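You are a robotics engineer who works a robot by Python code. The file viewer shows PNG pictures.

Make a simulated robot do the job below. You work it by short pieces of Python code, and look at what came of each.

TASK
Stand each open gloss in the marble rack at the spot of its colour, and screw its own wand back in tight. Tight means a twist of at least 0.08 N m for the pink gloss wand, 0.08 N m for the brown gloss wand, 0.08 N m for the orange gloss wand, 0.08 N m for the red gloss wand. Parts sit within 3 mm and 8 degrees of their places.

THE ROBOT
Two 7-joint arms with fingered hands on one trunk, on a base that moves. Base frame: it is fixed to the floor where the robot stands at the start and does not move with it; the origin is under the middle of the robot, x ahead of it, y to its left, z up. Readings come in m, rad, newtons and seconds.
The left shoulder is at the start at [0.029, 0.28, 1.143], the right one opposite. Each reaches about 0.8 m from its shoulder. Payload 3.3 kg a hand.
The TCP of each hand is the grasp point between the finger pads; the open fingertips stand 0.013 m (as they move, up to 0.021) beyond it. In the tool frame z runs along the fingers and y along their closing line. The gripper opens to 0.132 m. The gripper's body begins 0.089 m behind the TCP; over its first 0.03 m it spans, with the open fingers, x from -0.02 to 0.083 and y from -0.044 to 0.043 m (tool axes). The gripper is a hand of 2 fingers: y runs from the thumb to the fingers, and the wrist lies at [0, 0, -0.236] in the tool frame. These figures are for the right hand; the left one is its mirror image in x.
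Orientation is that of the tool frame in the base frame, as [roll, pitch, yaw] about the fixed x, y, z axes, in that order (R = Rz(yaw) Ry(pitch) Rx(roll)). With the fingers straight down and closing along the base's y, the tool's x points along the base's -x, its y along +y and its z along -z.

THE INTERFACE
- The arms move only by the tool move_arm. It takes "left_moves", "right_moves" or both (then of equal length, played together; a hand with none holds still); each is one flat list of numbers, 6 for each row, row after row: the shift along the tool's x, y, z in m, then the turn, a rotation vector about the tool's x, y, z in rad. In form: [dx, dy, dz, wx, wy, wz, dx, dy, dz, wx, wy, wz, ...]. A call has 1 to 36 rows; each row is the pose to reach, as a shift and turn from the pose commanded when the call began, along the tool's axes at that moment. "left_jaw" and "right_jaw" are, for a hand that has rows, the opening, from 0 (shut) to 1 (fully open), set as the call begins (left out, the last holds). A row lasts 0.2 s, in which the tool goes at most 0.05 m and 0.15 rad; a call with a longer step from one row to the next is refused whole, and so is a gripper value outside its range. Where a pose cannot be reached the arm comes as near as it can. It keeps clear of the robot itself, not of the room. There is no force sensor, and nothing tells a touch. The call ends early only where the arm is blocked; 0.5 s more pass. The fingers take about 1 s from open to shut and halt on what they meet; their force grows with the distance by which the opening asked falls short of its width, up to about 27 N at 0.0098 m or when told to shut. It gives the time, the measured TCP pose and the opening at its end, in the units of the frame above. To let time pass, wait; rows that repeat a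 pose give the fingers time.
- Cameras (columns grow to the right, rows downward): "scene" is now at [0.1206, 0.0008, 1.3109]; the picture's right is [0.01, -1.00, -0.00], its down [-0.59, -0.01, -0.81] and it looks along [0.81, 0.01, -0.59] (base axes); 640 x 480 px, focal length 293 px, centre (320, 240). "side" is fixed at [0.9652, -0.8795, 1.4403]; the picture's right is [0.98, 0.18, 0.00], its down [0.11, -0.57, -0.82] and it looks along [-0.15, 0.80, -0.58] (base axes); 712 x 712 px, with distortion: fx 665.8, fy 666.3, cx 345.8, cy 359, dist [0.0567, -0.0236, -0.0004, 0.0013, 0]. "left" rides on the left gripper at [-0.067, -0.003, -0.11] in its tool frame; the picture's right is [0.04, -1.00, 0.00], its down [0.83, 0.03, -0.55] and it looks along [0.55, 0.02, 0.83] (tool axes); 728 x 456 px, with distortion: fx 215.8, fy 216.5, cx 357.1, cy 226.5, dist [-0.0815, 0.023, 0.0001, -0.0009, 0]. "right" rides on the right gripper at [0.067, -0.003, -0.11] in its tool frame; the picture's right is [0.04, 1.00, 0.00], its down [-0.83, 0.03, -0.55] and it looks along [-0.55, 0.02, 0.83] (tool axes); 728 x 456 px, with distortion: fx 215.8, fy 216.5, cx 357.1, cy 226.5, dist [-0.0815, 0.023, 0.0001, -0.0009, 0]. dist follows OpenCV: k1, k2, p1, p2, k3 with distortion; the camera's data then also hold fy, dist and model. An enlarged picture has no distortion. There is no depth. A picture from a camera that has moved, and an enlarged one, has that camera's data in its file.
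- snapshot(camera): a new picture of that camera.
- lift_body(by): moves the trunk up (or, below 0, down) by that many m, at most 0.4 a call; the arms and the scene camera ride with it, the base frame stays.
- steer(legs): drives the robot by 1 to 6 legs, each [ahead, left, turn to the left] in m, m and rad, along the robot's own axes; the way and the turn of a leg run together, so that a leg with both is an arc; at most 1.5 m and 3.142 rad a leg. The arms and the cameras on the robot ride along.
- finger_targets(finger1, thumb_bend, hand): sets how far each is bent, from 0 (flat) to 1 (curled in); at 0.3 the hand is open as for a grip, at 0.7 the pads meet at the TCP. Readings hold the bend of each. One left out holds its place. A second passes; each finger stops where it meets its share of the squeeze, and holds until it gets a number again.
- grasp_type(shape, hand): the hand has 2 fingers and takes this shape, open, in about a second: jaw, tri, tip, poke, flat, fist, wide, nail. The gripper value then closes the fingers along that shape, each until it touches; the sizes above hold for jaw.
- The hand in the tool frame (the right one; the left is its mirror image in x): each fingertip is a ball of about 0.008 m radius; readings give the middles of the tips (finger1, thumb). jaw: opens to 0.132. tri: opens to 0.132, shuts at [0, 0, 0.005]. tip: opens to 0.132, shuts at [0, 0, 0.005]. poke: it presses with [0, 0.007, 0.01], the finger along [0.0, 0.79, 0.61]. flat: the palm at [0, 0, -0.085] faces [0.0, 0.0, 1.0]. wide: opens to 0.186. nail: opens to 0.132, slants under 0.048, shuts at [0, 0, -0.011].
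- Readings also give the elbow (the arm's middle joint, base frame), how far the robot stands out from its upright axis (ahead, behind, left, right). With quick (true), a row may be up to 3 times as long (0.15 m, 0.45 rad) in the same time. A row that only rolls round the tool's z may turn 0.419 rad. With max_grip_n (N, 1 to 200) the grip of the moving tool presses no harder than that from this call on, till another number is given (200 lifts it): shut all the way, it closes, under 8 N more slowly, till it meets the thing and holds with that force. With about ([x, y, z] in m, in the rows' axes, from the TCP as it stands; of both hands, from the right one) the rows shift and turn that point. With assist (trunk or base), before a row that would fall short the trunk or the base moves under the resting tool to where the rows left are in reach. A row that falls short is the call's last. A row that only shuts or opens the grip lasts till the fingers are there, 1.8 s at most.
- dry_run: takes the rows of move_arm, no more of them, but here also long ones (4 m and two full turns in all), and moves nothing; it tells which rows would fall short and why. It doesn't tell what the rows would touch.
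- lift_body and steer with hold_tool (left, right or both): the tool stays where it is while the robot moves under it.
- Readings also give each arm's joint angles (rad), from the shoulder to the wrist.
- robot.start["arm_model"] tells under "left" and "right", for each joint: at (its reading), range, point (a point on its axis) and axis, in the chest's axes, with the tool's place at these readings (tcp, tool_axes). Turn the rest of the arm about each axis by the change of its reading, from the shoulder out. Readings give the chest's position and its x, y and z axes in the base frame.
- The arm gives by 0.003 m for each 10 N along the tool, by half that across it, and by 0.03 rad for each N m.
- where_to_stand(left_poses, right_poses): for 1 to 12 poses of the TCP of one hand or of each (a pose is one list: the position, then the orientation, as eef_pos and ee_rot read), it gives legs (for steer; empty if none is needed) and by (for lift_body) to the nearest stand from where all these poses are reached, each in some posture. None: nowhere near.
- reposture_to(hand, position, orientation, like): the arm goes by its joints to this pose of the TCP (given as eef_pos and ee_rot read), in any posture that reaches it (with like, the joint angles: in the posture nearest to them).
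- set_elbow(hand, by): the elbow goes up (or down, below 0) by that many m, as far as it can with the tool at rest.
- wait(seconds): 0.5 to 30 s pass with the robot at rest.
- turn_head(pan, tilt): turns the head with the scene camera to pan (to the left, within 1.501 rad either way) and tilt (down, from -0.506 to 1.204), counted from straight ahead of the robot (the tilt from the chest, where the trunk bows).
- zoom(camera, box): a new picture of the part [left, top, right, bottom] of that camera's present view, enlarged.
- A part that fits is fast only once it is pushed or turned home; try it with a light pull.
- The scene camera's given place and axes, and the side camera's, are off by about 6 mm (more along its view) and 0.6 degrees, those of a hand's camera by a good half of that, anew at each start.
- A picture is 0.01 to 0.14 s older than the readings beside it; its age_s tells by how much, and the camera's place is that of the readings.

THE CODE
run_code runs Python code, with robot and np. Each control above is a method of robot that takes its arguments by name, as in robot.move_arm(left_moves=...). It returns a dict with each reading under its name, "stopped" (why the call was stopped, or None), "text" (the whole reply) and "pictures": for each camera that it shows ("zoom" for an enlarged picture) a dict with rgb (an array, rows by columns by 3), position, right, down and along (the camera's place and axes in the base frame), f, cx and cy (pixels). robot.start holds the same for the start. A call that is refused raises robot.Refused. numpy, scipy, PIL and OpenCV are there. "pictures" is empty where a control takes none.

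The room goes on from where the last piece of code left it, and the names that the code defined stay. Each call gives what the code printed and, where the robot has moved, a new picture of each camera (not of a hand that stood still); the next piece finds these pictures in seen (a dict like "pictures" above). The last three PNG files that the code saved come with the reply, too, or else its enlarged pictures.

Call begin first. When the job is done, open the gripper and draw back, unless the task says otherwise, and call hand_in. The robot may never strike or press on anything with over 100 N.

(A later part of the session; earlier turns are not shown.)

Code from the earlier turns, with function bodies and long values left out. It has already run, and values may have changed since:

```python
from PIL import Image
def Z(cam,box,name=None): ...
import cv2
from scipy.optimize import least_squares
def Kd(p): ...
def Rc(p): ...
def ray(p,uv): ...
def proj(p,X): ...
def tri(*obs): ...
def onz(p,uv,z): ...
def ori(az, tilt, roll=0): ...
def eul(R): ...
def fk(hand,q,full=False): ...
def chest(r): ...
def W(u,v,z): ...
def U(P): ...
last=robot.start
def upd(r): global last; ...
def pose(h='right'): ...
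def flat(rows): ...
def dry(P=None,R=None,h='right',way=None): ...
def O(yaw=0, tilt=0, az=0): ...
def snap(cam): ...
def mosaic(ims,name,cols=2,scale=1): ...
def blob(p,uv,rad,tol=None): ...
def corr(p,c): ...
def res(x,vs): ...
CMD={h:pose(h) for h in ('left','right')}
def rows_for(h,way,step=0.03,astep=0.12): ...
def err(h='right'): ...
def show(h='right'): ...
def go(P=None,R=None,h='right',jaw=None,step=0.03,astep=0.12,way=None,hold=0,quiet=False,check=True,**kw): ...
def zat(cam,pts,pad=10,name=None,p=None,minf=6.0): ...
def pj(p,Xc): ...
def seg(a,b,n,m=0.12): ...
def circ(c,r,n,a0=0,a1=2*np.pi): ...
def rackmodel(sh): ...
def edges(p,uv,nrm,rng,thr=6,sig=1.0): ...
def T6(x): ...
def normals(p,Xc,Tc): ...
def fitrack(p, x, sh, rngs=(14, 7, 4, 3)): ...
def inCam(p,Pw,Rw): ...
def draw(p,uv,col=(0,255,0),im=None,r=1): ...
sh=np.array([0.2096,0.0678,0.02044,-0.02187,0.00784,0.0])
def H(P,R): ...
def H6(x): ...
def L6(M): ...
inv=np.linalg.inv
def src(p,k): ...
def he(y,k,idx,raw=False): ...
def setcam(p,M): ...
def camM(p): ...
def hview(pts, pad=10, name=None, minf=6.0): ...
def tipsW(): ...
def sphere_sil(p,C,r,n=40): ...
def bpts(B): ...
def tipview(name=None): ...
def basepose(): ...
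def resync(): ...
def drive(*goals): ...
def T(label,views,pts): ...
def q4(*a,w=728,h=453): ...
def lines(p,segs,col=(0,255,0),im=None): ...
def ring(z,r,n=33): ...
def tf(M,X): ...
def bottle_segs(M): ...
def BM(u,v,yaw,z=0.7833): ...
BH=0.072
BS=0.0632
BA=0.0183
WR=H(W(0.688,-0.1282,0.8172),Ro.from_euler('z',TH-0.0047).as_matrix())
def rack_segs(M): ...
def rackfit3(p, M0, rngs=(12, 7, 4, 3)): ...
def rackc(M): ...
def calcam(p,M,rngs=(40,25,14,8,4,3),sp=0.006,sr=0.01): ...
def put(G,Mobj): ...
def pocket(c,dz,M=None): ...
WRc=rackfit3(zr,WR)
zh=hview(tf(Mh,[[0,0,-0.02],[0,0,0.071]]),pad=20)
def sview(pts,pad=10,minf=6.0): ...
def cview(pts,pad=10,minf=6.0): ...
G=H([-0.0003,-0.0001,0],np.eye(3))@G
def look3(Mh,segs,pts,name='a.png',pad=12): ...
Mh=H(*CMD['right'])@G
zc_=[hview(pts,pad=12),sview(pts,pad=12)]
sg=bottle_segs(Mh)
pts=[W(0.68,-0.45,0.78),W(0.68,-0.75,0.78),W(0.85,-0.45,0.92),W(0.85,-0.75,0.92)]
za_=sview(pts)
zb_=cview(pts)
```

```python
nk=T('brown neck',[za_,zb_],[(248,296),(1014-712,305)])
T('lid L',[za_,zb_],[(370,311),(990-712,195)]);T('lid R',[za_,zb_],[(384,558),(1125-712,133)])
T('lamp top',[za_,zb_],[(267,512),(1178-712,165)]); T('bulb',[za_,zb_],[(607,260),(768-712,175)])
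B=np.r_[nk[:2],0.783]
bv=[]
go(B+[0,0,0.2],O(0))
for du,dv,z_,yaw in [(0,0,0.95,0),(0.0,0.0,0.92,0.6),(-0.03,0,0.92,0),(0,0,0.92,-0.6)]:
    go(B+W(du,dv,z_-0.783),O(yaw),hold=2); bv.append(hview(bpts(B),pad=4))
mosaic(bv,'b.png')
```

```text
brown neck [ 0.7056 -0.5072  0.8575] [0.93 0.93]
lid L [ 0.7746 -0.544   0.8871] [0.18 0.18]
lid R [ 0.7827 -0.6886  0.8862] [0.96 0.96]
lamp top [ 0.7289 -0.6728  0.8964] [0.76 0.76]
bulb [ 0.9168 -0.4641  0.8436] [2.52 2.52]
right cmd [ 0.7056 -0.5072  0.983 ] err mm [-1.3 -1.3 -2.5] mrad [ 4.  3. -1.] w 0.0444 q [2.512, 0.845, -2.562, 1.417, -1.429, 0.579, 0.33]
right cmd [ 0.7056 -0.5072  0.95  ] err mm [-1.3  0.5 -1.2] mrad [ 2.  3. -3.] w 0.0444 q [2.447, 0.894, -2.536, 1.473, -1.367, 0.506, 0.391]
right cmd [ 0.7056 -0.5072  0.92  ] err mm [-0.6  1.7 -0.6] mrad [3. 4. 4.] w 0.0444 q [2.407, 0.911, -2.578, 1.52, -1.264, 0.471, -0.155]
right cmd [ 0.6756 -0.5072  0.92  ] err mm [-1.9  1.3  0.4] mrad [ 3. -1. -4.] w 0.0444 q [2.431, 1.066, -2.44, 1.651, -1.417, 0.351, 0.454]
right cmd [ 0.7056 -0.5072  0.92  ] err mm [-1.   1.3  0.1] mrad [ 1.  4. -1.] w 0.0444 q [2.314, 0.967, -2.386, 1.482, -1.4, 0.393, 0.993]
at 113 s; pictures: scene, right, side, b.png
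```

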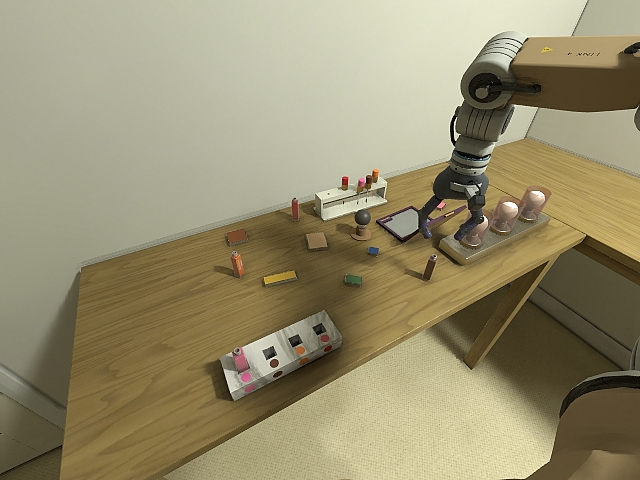

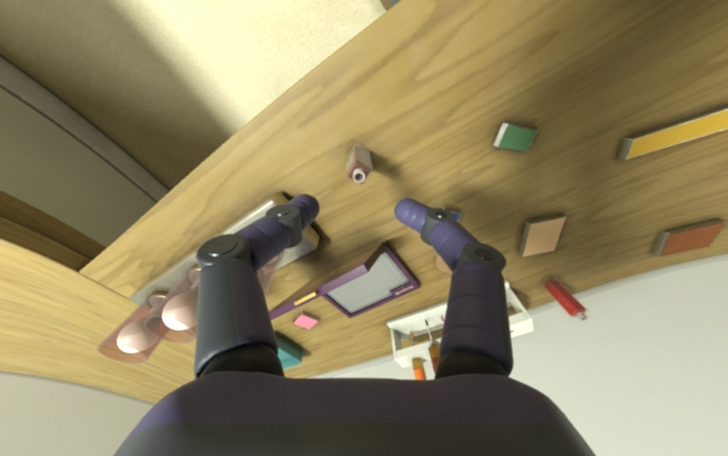

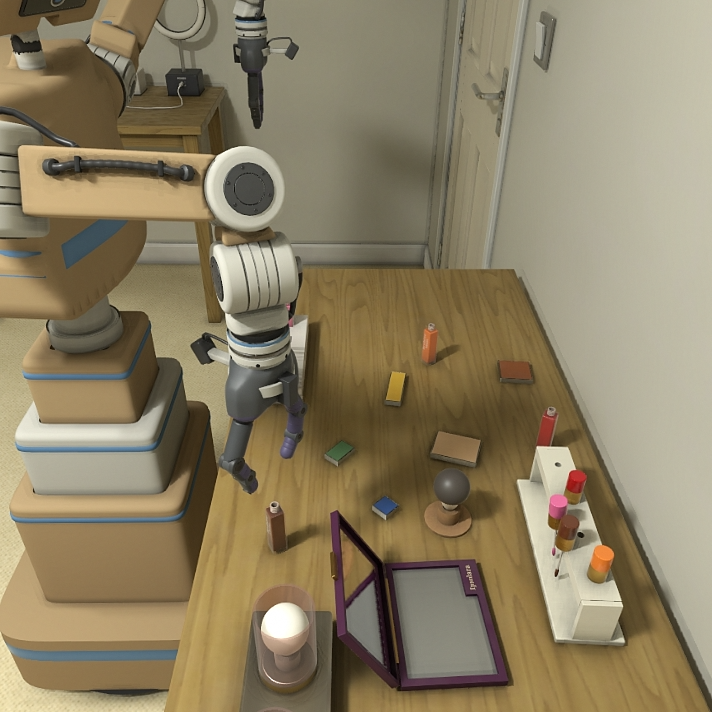

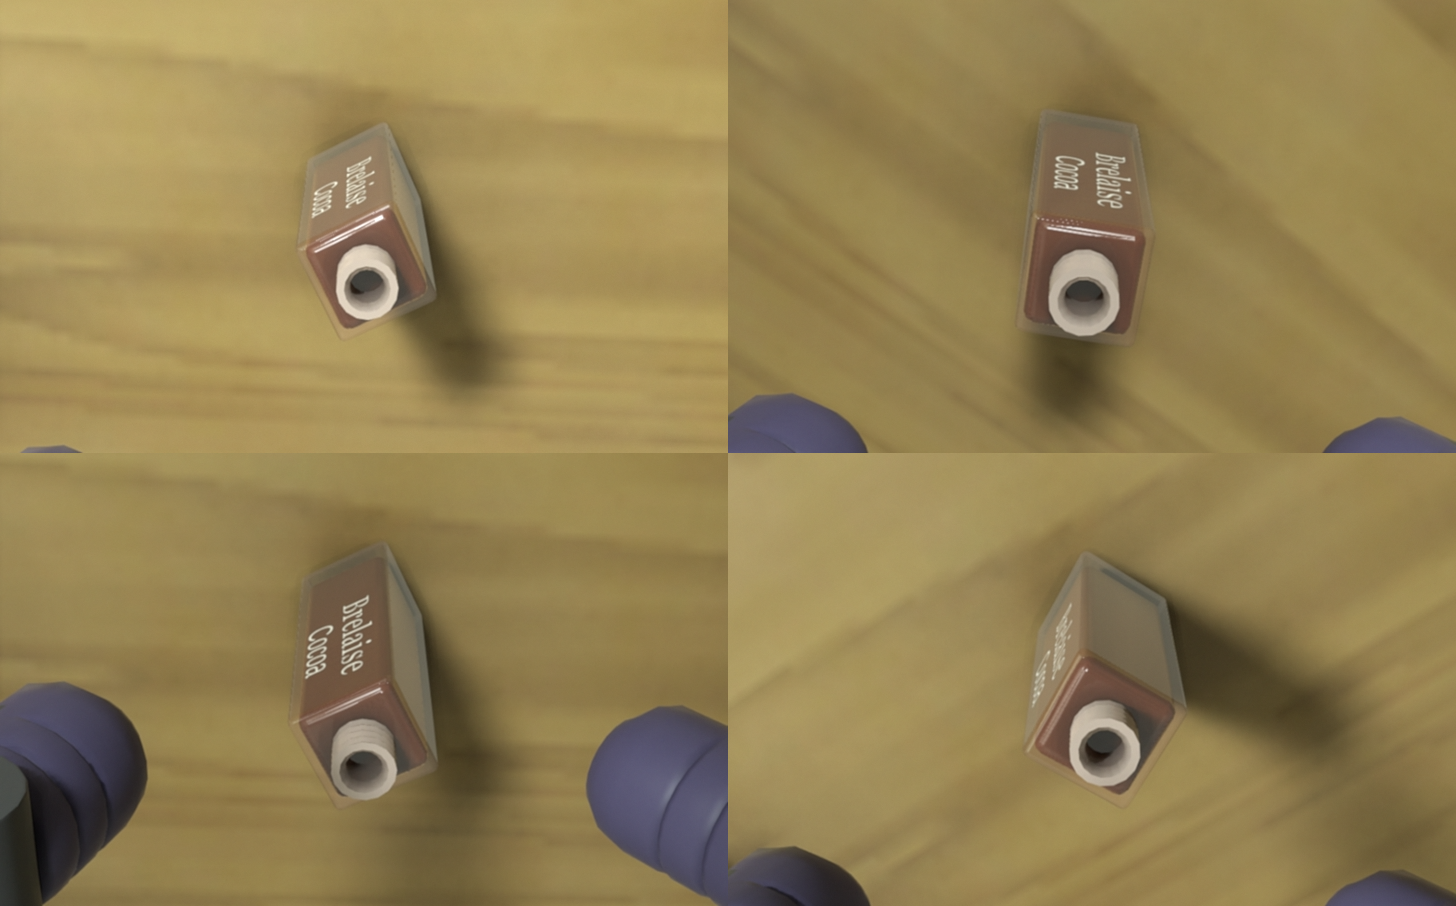

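```python
def fitbottle(vs,necks,corners,yaw0,z0=0.7833,freez=True):
    a=BA/2-0.0002; C=np.array([[i*a,j*a,k] for i in(-1,1) for j in(-1,1) for k in (0,BS)])
    n0=np.mean([U(onz(p,n,z0+BH)) for p,n in zip(vs,necks) if n is not None],0)
    def f(y):
        M=BM(y[0],y[1],y[2],y[3]); o=[]
        for p,n,cs in zip(vs,necks,corners):
            if n is not None: o+=list(2*(proj(p,tf(M,[0,0,BH]))-n))
            uv=proj(p,tf(M,C))
            for c in cs: d=uv-c; o+=list(d[np.argmin(np.linalg.norm(d,axis=1))])
        return np.r_[o,(y[3]-z0)*2e3]
    s=least_squares(f,[n0[0],n0[1],yaw0,z0],x_scale=[1e-3,1e-3,1e-2,1e-3]); print('bottle',s.x,'rms',np.sqrt(np.mean(s.fun**2))); return s.x
def cq(k,l,w=728,h=453): return [(x-(k%2)*w,y-(k//2)*h) for x,y in l]
yb=fitbottle(bv,q4((366.5,290),(1084,301),(364,770),(1105,753)),
  [cq(0,[(297,249),(436,296),(341,341),(386,122),(309,160)]),cq(1,[(1016,328),(1134,346),(1043,110),(1138,125)]),cq(2,[(289,721),(438,769),(337,809),(385,542),(302,577)]),cq(3,[(1023,751),(1121,809),(1187,709),(1085,550),(1166,599)])],0.5)
Mb=BM(*yb)
mosaic([lines(p,bottle_segs(Mb)) for p in bv],'b.png')
def approach_bottle(Mb,yaw,tilt=0,az=0):
    c=tf(Mb,[0,0,0.0537])[0]; R=O(yaw,tilt,az); P=c-R[:,2]*0.005
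    go(P+[0,0,0.05],R,jaw=0.28,hold=4); go(P,step=0.012,hold=2)
    z=hview(tf(Mb,[[0,0,0],[0,0,0.071]]),pad=20); mosaic([z,lines(z,bottle_segs(Mb))],'a.png'); return z
z=approach_bottle(Mb,yb[2])
```

```text
bottle [ 0.7079 -0.5066  0.4756  0.7839] rms 2.3952862993955955
right cmd [ 0.7079 -0.5066  0.8926] err mm [-0.6  1.   0.9] mrad [-1.  4.  3.] w 0.0365 q [2.279, 0.956, -2.457, 1.503, -1.283, 0.384, -0.04]
right cmd [ 0.7079 -0.5066  0.8426] err mm [-1.1  0.7 -0.4] mrad [-2.  5.  3.] w 0.0365 q [2.089, 1.005, -2.346, 1.489, -1.23, 0.276, -0.04]
at 118 s; pictures: scene, right, side, b.png, a.png
```

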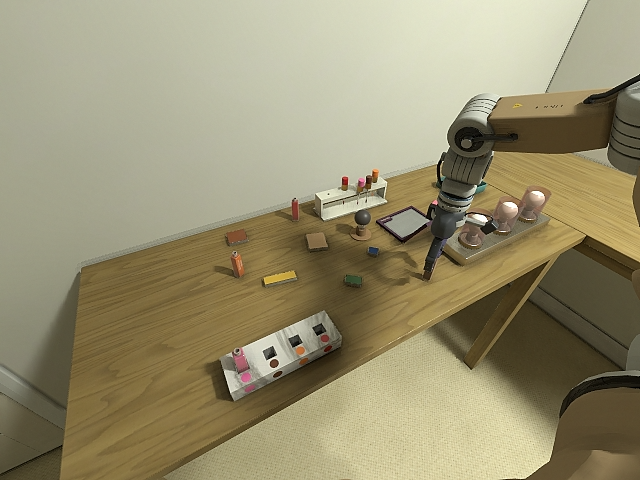

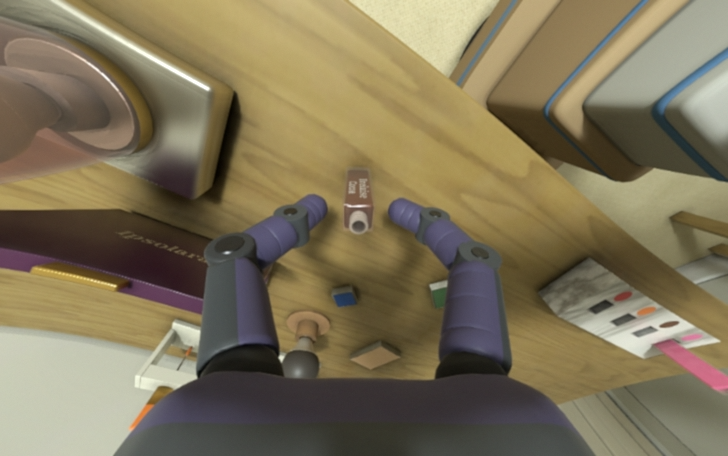

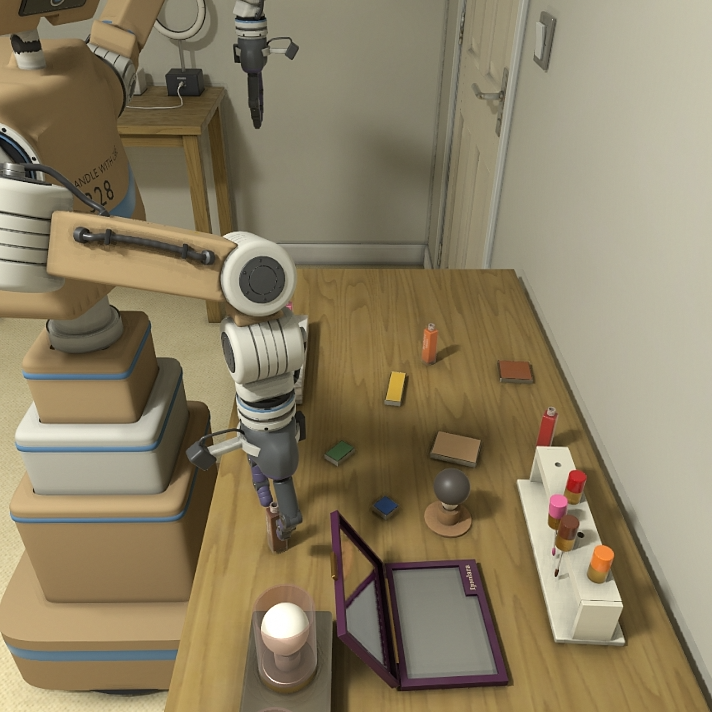

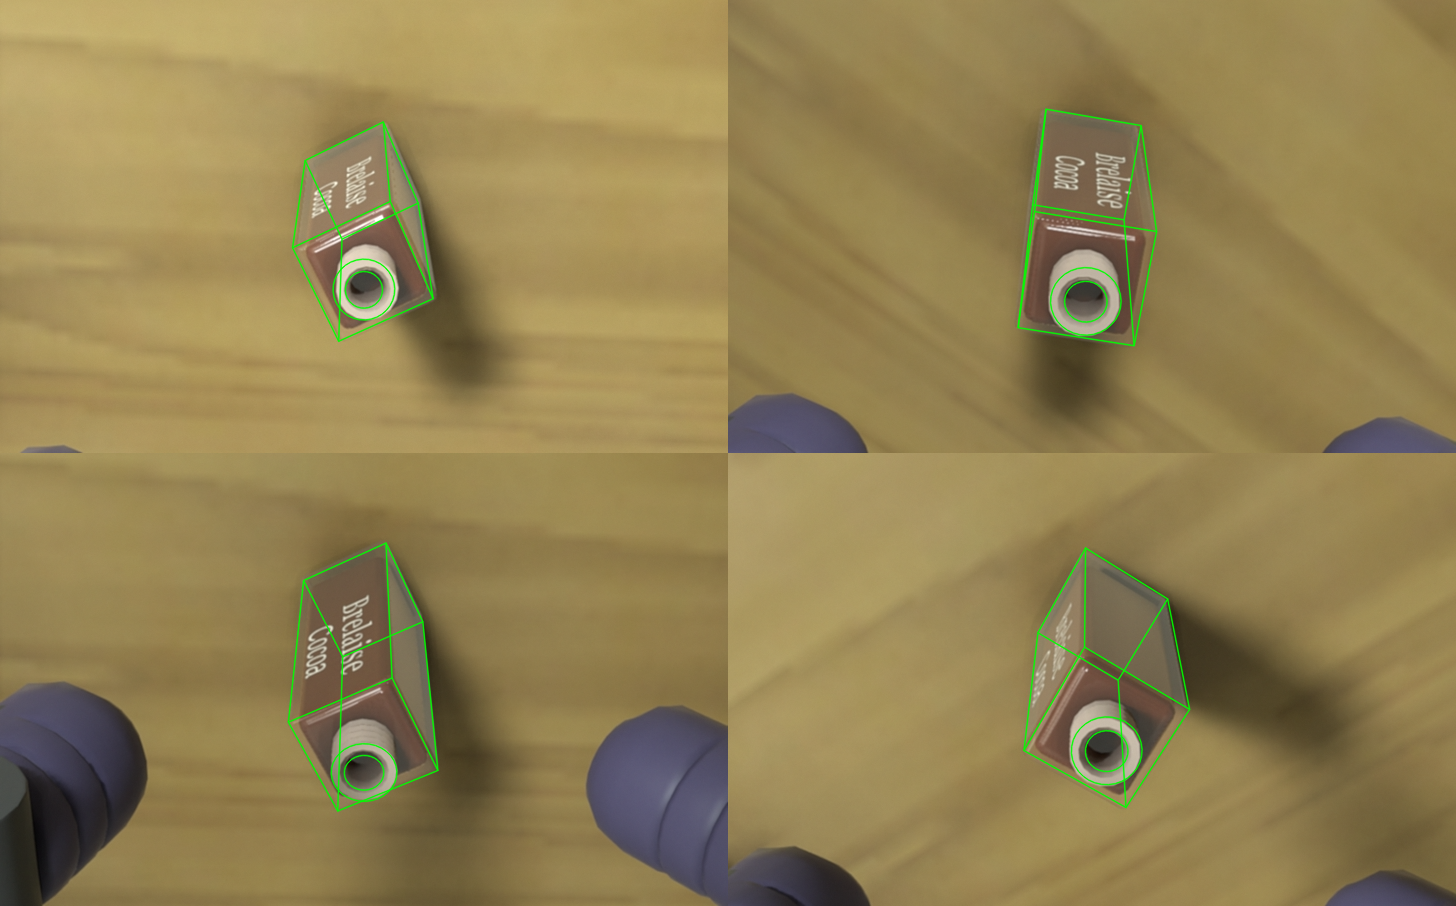

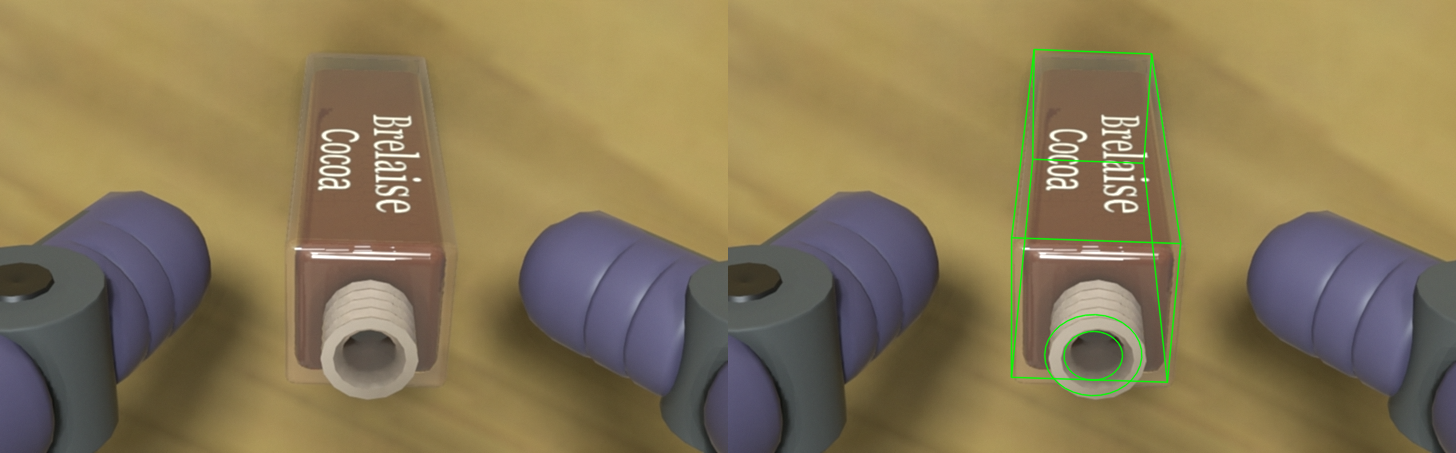

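```python
def grip(n=14):
    go(jaw=0.0,max_grip_n=5,quiet=True); upd(robot.wait(seconds=0.5))
    go(jaw=0.0,max_grip_n=n,quiet=True); upd(robot.wait(seconds=0.5)); print('grip',last['right_gripper_width'],last['right_fingertips'])
def up(dz,step=0.02,**k): return go(CMD['right'][0]+[0,0,dz],step=step,**k)
def hover(c,G,dz=0.008):
    global WRc
    go(*put(G,pocket(c,0.07)))
    go(*put(G,pocket(c,0.02)),step=0.015,hold=2)
    WRc=rackfit3(hview(rackc(WR)),WR,(20,12,7,4,3))
    go(*put(G,pocket(c,dz,WRc)),step=0.006,hold=2)
    WRc=rackfit3(hview(rackc(WR)),WRc)
    Mh=H(*CMD['right'])@G
    return look3(Mh,bottle_segs(Mh)+rack_segs(WRc),tf(Mh,[[0,0,-0.015],[0,0,0.071]]))
grip(); G=H([-0.0003,0,0],np.eye(3))@inv(H(*CMD['right']))@Mb
up(0.012,0.006); up(0.10)
robot.turn_head(pan=0,tilt=0.7)
zz=hover('brown',G)
```

```text
grip 0.0132 [[-0.0002, 0.0152, 0.0058], [0.0002, -0.0143, 0.0049]]
right cmd [ 0.7079 -0.5066  0.8546] err mm [-0.7  0.8  0.7] mrad [-1.  4.  3.] w 0.0132 q [2.119, 1.002, -2.339, 1.489, -1.264, 0.29, -0.047]
right cmd [ 0.7079 -0.5066  0.9546] err mm [-0.3  0.1 -1.1] mrad [-1.  4.  3.] w 0.0132 q [2.374, 0.923, -2.379, 1.422, -1.484, 0.447, -0.138]
right cmd [ 0.6878 -0.1032  0.9459] err mm [-1.7  1.7  0.3] mrad [-5.  5.  1.] w 0.0131 q [2.18, 0.091, -1.915, 1.703, -1.213, 0.524, 1.614]
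right cmd [ 0.6878 -0.1032  0.8959] err mm [-1.   0.2 -0.5] mrad [3. 5. 0.] w 0.0131 q [2.061, 0.094, -1.953, 1.726, -1.164, 0.391, 1.634]
rack fit [ 1.23 -1.14 -0.46  0.72] res 0.15 143
right cmd [ 0.689  -0.1043  0.8834] err mm [-0.6  0.7 -0.8] mrad [ 2.  8. -1.] w 0.0131 q [2.03, 0.093, -1.969, 1.719, -1.152, 0.363, 1.627]
rack fit [-0.35  0.65  0.3   0.24] res 0.17 141
at 131 s; pictures: scene, right, side, a.png
```

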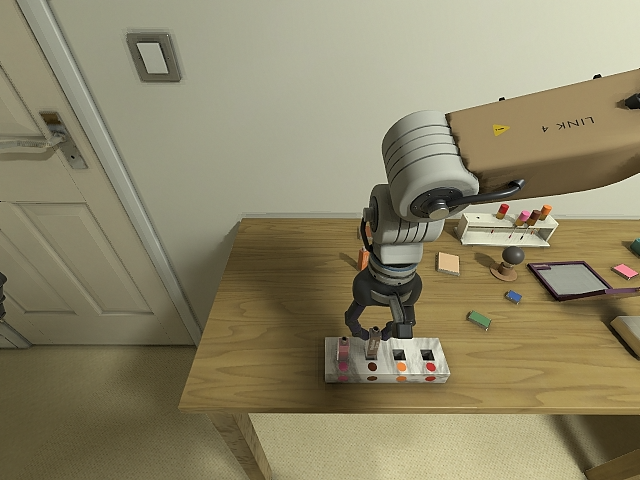

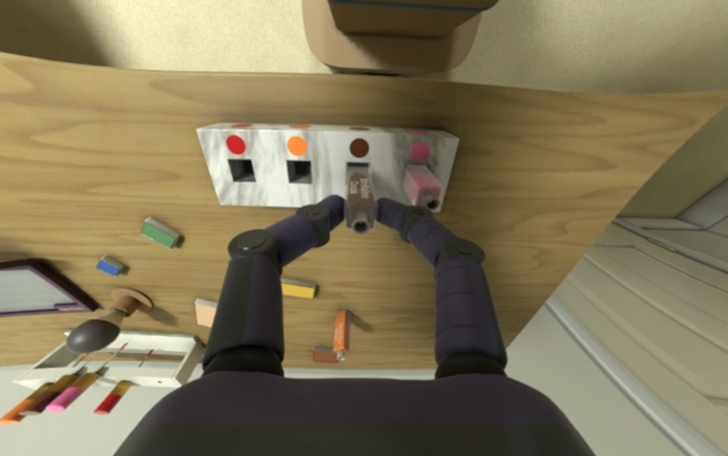

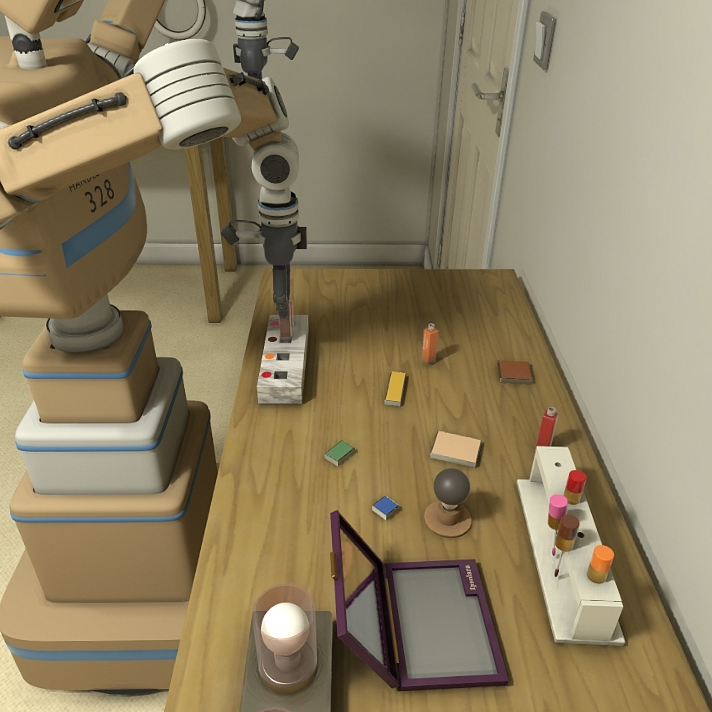

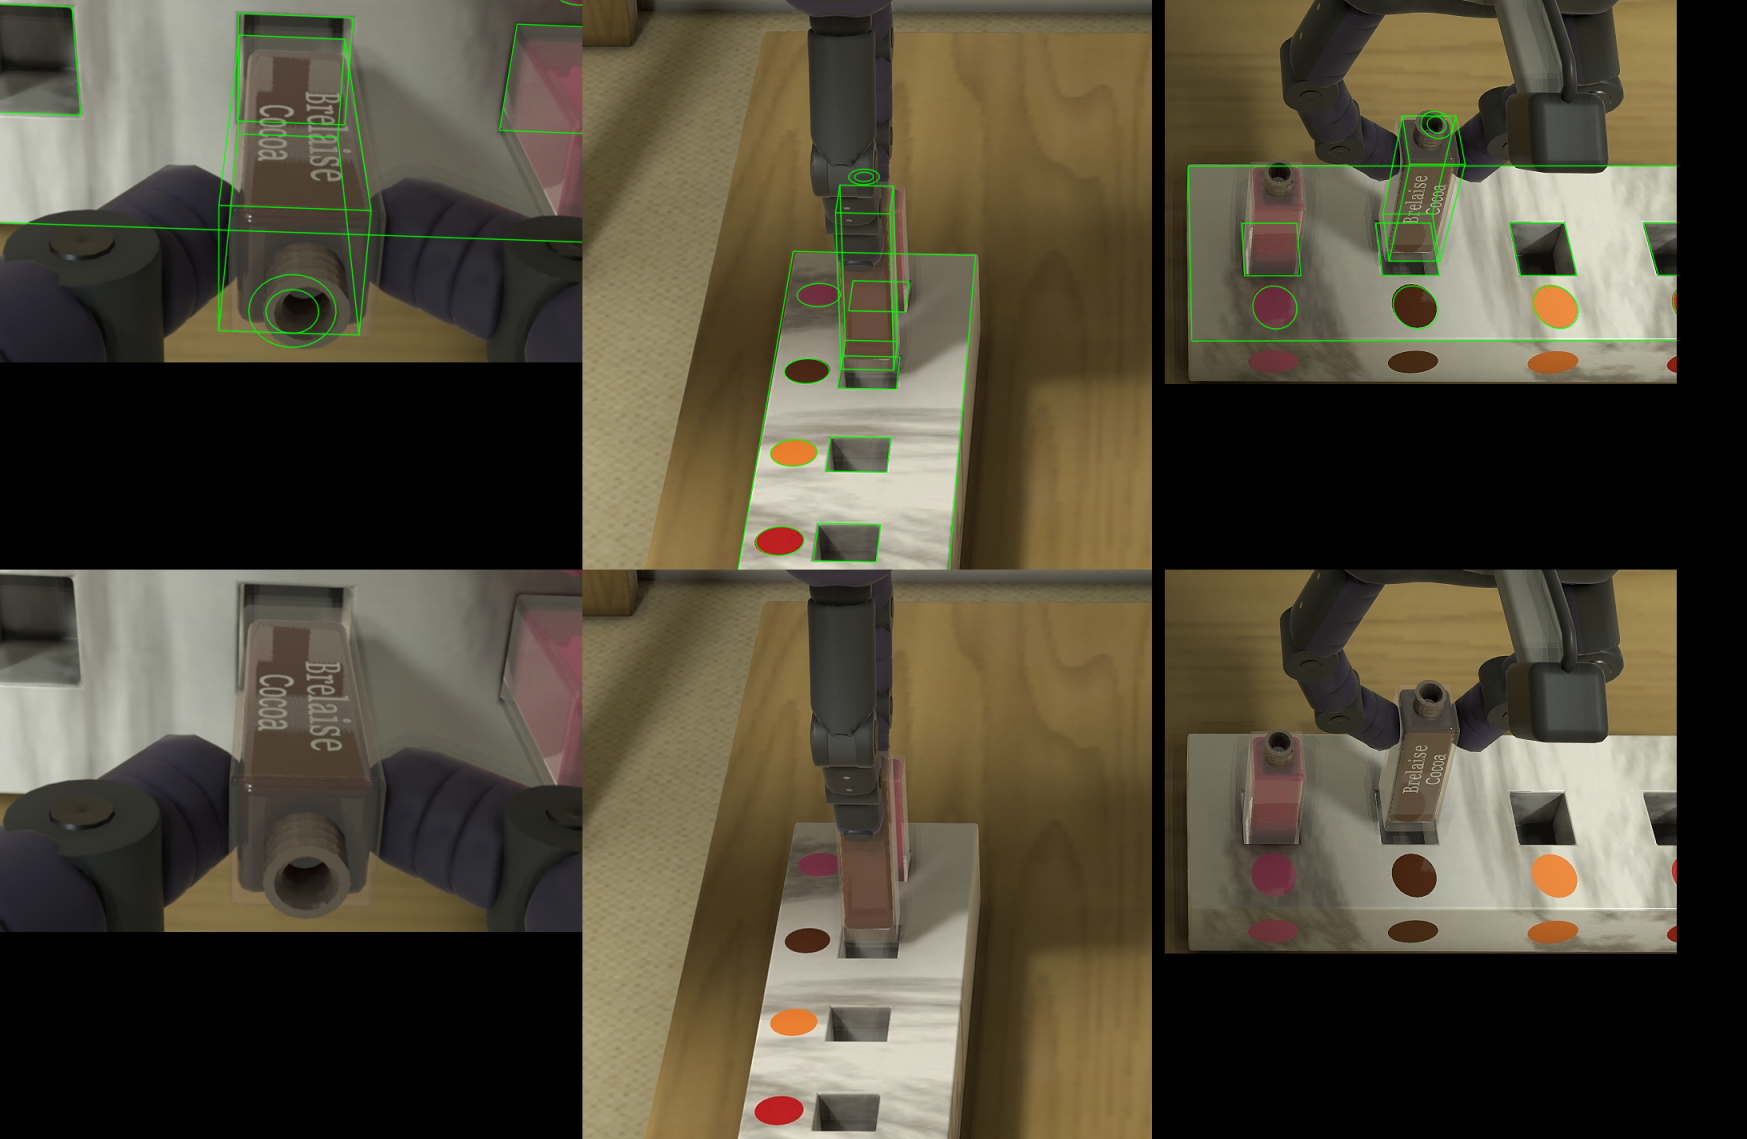

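```python
def crop(p,box,sc=2,gain=1.0):
    l,t,r,b=box; q=dict(p); im=p['rgb'][t:b,l:r].astype(np.float32)*gain
    q['rgb']=np.clip(cv2.resize(im,None,fx=sc,fy=sc,interpolation=cv2.INTER_CUBIC),0,255).astype(np.uint8)
    q['f']=p['f']*sc; q['cx']=(p['cx']-l+0.5)*sc-0.5; q['cy']=(p['cy']-t+0.5)*sc-0.5; return q
ca=crop(zz[0],(240,0,530,450),2,1.5); cb=crop(zz[1],(240,200,480,520),2.8,1.3); cc=crop(zz[2],(230,120,430,360),3.7,1.3)
mosaic([ca,cb,cc],'a.png',3); print([c['rgb'].shape for c in (ca,cb,cc)])
```

```text
[(900, 580, 3), (896, 672, 3), (888, 740, 3)]
at 131 s; pictures: none, as the robot has not moved
```

View /workdir/runs/start0/a.png

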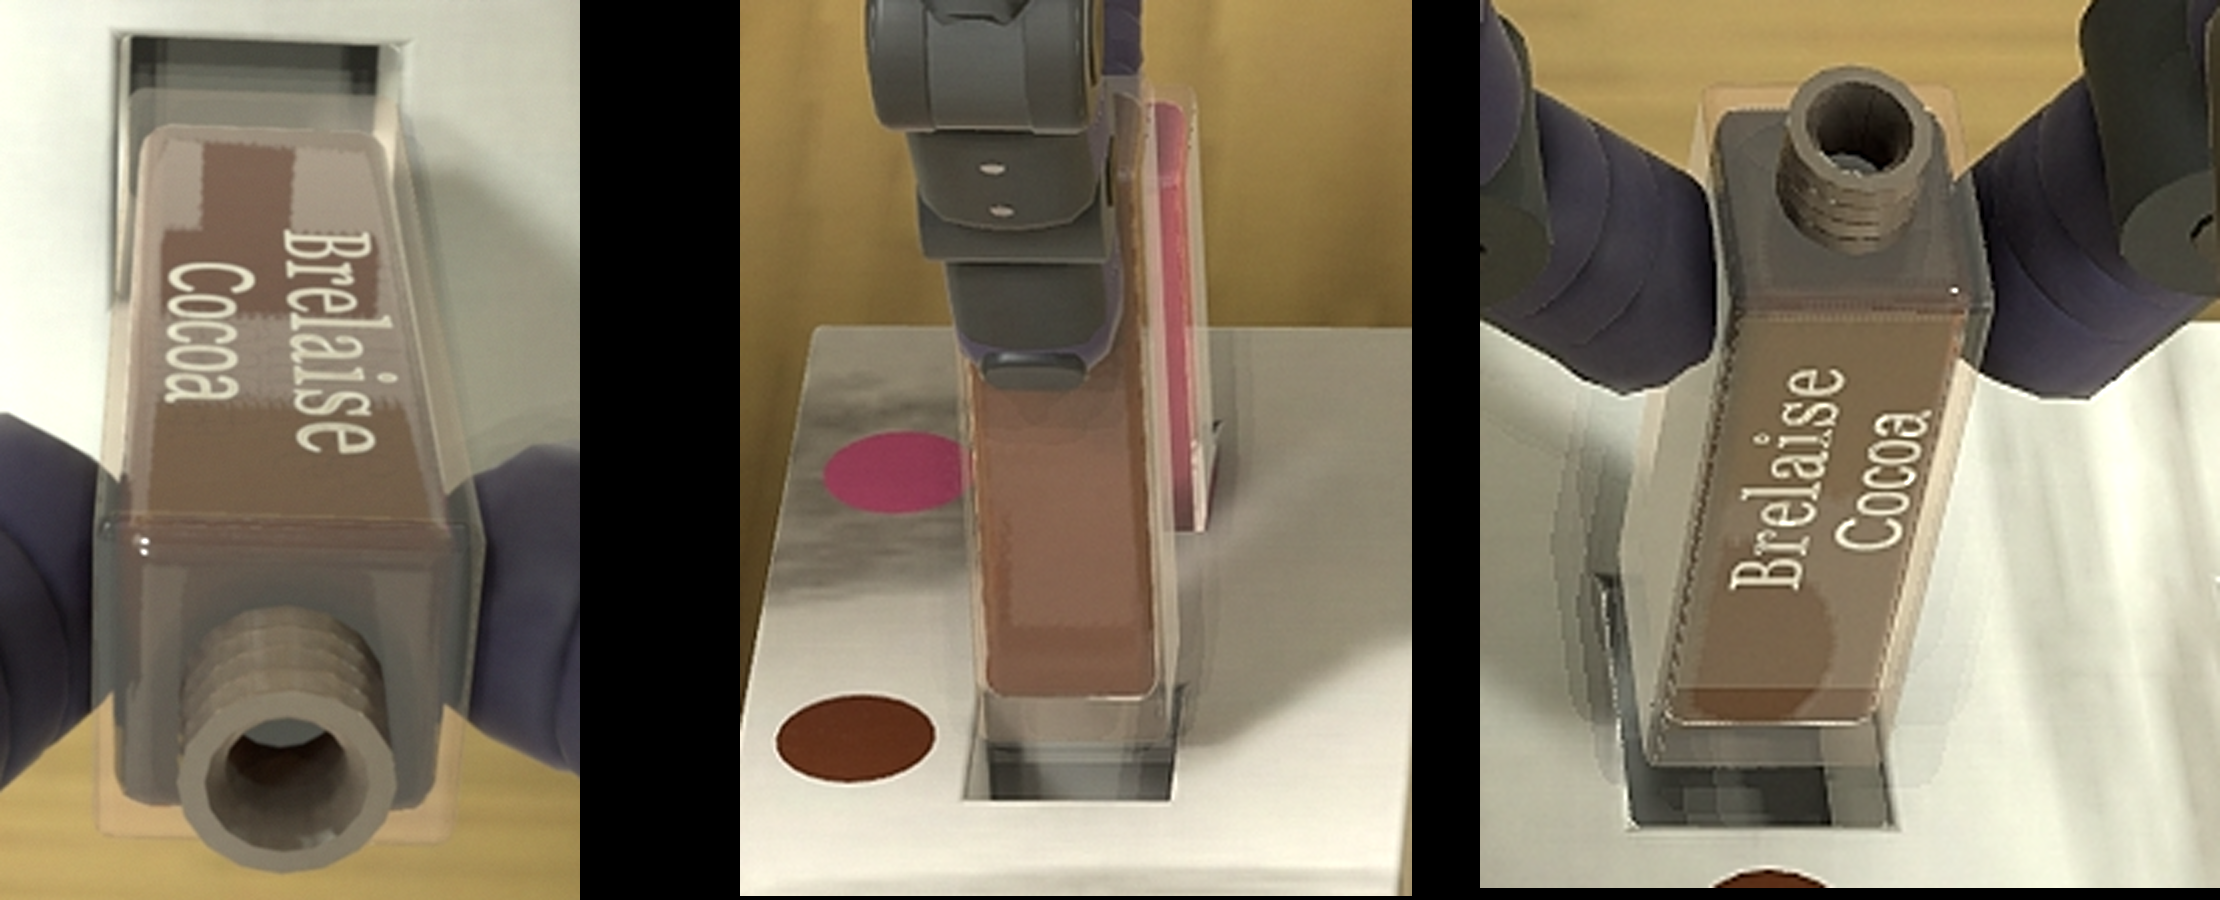

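```python
def reg(p,M,rngs=(10,6,4,3)):
    X,Tt=rackmodel(sh); C0=camM(p); y=np.zeros(3)
    for rng in rngs:
        A=inv(C0@H(y,np.eye(3)))@M; uv,n=normals(p,tf(A,X),Tt@A[:3,:3].T); e,ok=edges(p,uv,n,rng,12)
        s=least_squares(lambda y:np.r_[((pj(p,tf(inv(C0@H(y,np.eye(3)))@M,X))-e)*n).sum(1)[ok],y/0.001],y,loss='cauchy',f_scale=max(0.5,rng/6),x_scale=1e-3); y=s.x
    return setcam(p,C0@H(y,np.eye(3)))
def fitpose(M0,picks,cands,prior=(0.002,0.002,0.001,0.03,0.03,0.02)):
    def f(y):
        M=M0@H6(y); o=[]
        for p,cs in picks:
            X=tf(M,cands); uv=proj(p,X); sc=np.linalg.norm(X.mean(0)-p['position'])/p['f']*1000/0.2
            for c in cs: d=uv-c; o+=list(d[np.argmin(np.linalg.norm(d,axis=1))]*sc)
        return np.r_[o,y/np.array(prior)]
    s=least_squares(f,np.zeros(6),x_scale=1e-3); print('pose change mm/mrad',(s.x*1000).round(1),'rms mm',(0.2*np.sqrt(np.mean(s.fun**2))).round(2)); return M0@H6(s.x)
a=BA/2-0.0002; BC=np.array([[i*a,j*a,k] for i in(-1,1) for j in(-1,1) for k in (0,BS)]+[[0,0,BH]])
cb=crop(reg(zz[1],WRc),(240,200,480,520),2.8,1.3); cc=crop(reg(zz[2],WRc),(230,120,430,360),3.7,1.3)
Mh=H(*CMD['right'])@G
Mh=fitpose(Mh,[(ca,[(287,780),(99,836),(452,843),(133,88),(398,97),(93,515),(485,528)]),(cb,[(241,746),(429,746)]),(cc,[(166,765),(396,765),(379,127)])],BC)
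print(L6(inv(pocket('brown',0,WRc))@Mh)*1000)
G=inv(H(*CMD['right']))@Mh
go(*put(G,pocket('brown',0.003,WRc)),step=0.003,hold=1)
go(*put(G,pocket('brown',-0.005,WRc)),step=0.002,hold=1)
Mh=H(*CMD['right'])@G
zz=look3(Mh,bottle_segs(Mh)+rack_segs(WRc),tf(Mh,[[0,0,0],[0,0,0.071]]))
```

```text
pose change mm/mrad [ 0.6  1.1 -1.9 -7.5 10.2  9.3] rms mm 0.42
[ 0.9379  0.4846  5.7631 -7.5048 10.2192  9.0223]
right cmd [ 0.6874 -0.1053  0.8807] err mm [-0.4  0.9 -1.5] mrad [ 1.  6. -0.] w 0.0131 q [2.025, 0.105, -1.963, 1.749, -1.147, 0.333, 1.653]
right cmd [ 0.6874 -0.1053  0.8727] err mm [-1.5 -0.   0.3] mrad [ 0.  6. -2.] w 0.0131 q [2.005, 0.103, -1.972, 1.749, -1.141, 0.314, 1.653]
at 133 s; pictures: scene, right, side, a.png
```

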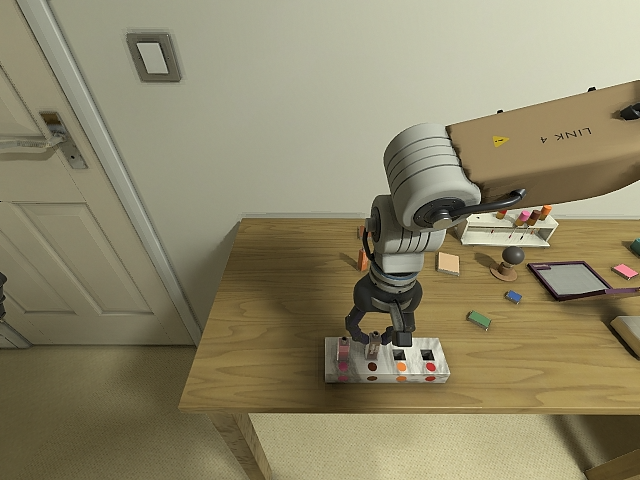

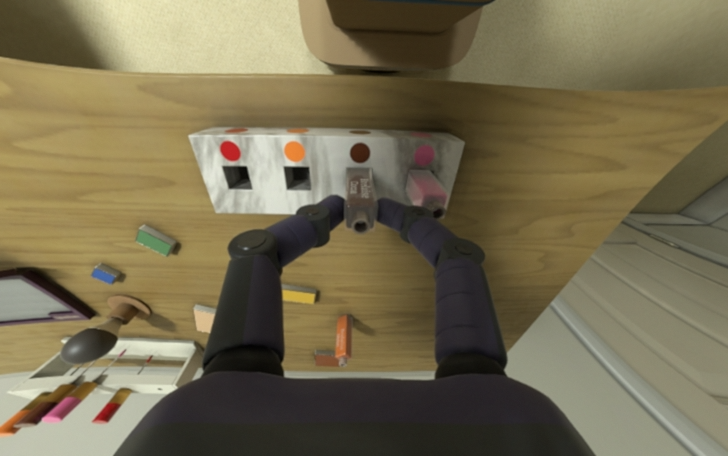

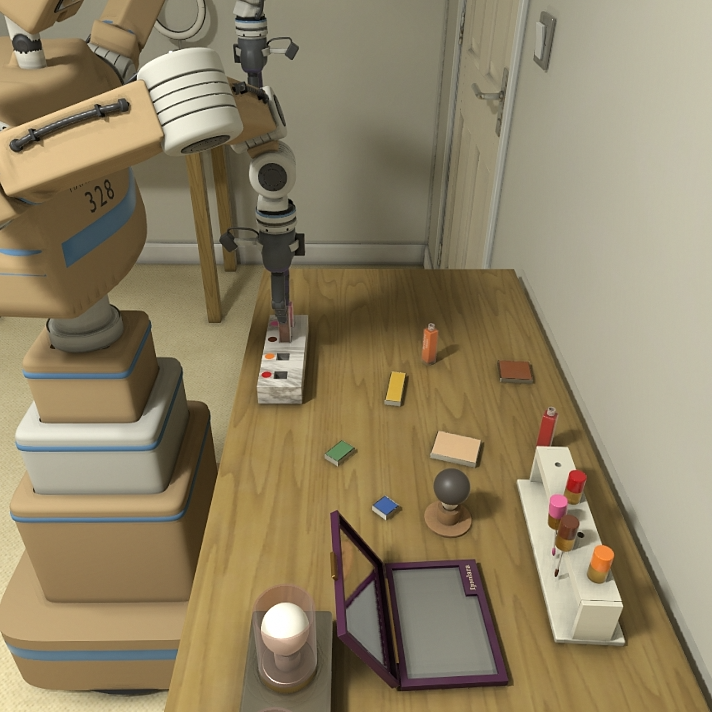

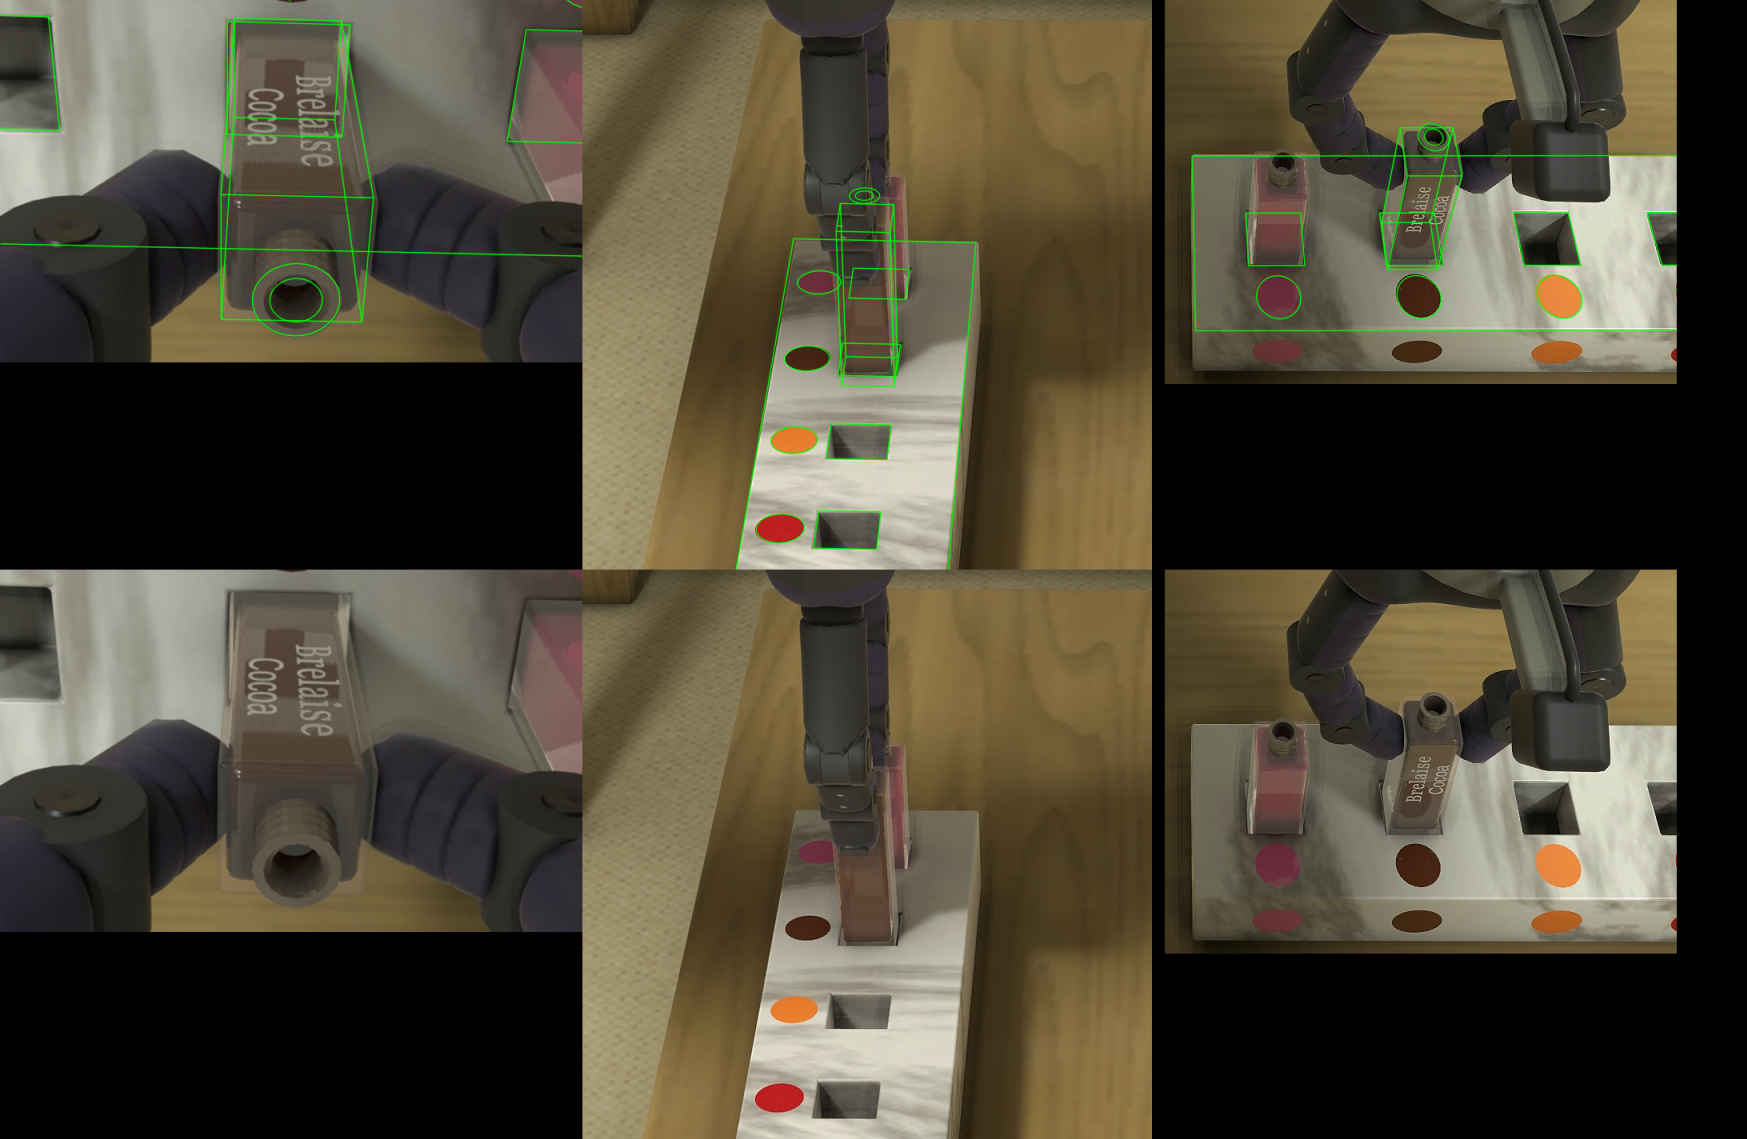

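```python
def seat(c,G,d=-0.0225):
    go(*put(G,pocket(c,-0.018,WRc)),step=0.003)
    go(*put(G,pocket(c,d,WRc)),step=0.0015,hold=1)
    Mh=pocket(c,-0.022,WRc); pts=tf(Mh,[[0,0,0.02],[0,0,0.071]])
    za_=[hview(pts,pad=12),sview(pts,pad=12)]
    go(jaw=0.24,hold=3)
    zb_=[hview(pts,pad=12),sview(pts,pad=12)]
    up(0.06,0.015,hold=1)
    zc_=[hview(pts,pad=12),sview(pts,pad=12)]
    sg=bottle_segs(Mh)
    mosaic([lines(z[0],sg) for z in (za_,zb_,zc_)]+[lines(z[1],sg) for z in (za_,zb_,zc_)],'a.png',3,0.7)
seat('brown',G,-0.023)
for nm,P in [('orange',W(0.933,-0.112,0.842)),('red',W(1.074,-0.327,0.842)),('wand',W(1.055,-0.592,0.88))]:
    print(nm,robot.where_to_stand(right_poses=[list(P)+eul(O(0)),list(P+[0,0,0.09])+eul(O(0))])['text'])
```

```text
right cmd [ 0.6874 -0.1053  0.8597] err mm [-0.2  1.2 -0.2] mrad [2. 6. 1.] w 0.0131 q [1.986, 0.091, -2.011, 1.745, -1.101, 0.291, 1.66]
right cmd [ 0.6874 -0.1053  0.8547] err mm [-0.8  1.3 -1.5] mrad [2. 6. 1.] w 0.0131 q [1.974, 0.089, -2.014, 1.744, -1.098, 0.278, 1.66]
right cmd [ 0.6874 -0.1053  0.8547] err mm [-0.8  1.2 -1.1] mrad [3. 6. 1.] w 0.0323 q [1.974, 0.089, -2.014, 1.744, -1.098, 0.278, 1.658]
right cmd [ 0.6874 -0.1053  0.9147] err mm [-0.5  1.5 -0.8] mrad [2. 2. 1.] w 0.0316 q [2.1, 0.117, -1.93, 1.752, -1.176, 0.414, 1.649]
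orange legs: [[0.075, -0.075, 0.0], [0.0, 0.0, 0.524]]
by: 0.0
red legs: [[0.15, -0.15, 0.0], [0.0, 0.0, 0.524]]
by: 0.0
wand legs: [[0.15, -0.225, 0.0], [0.0, 0.0, 0.524]]
by: 0.0
at 138 s; pictures: scene, right, side, a.png
```

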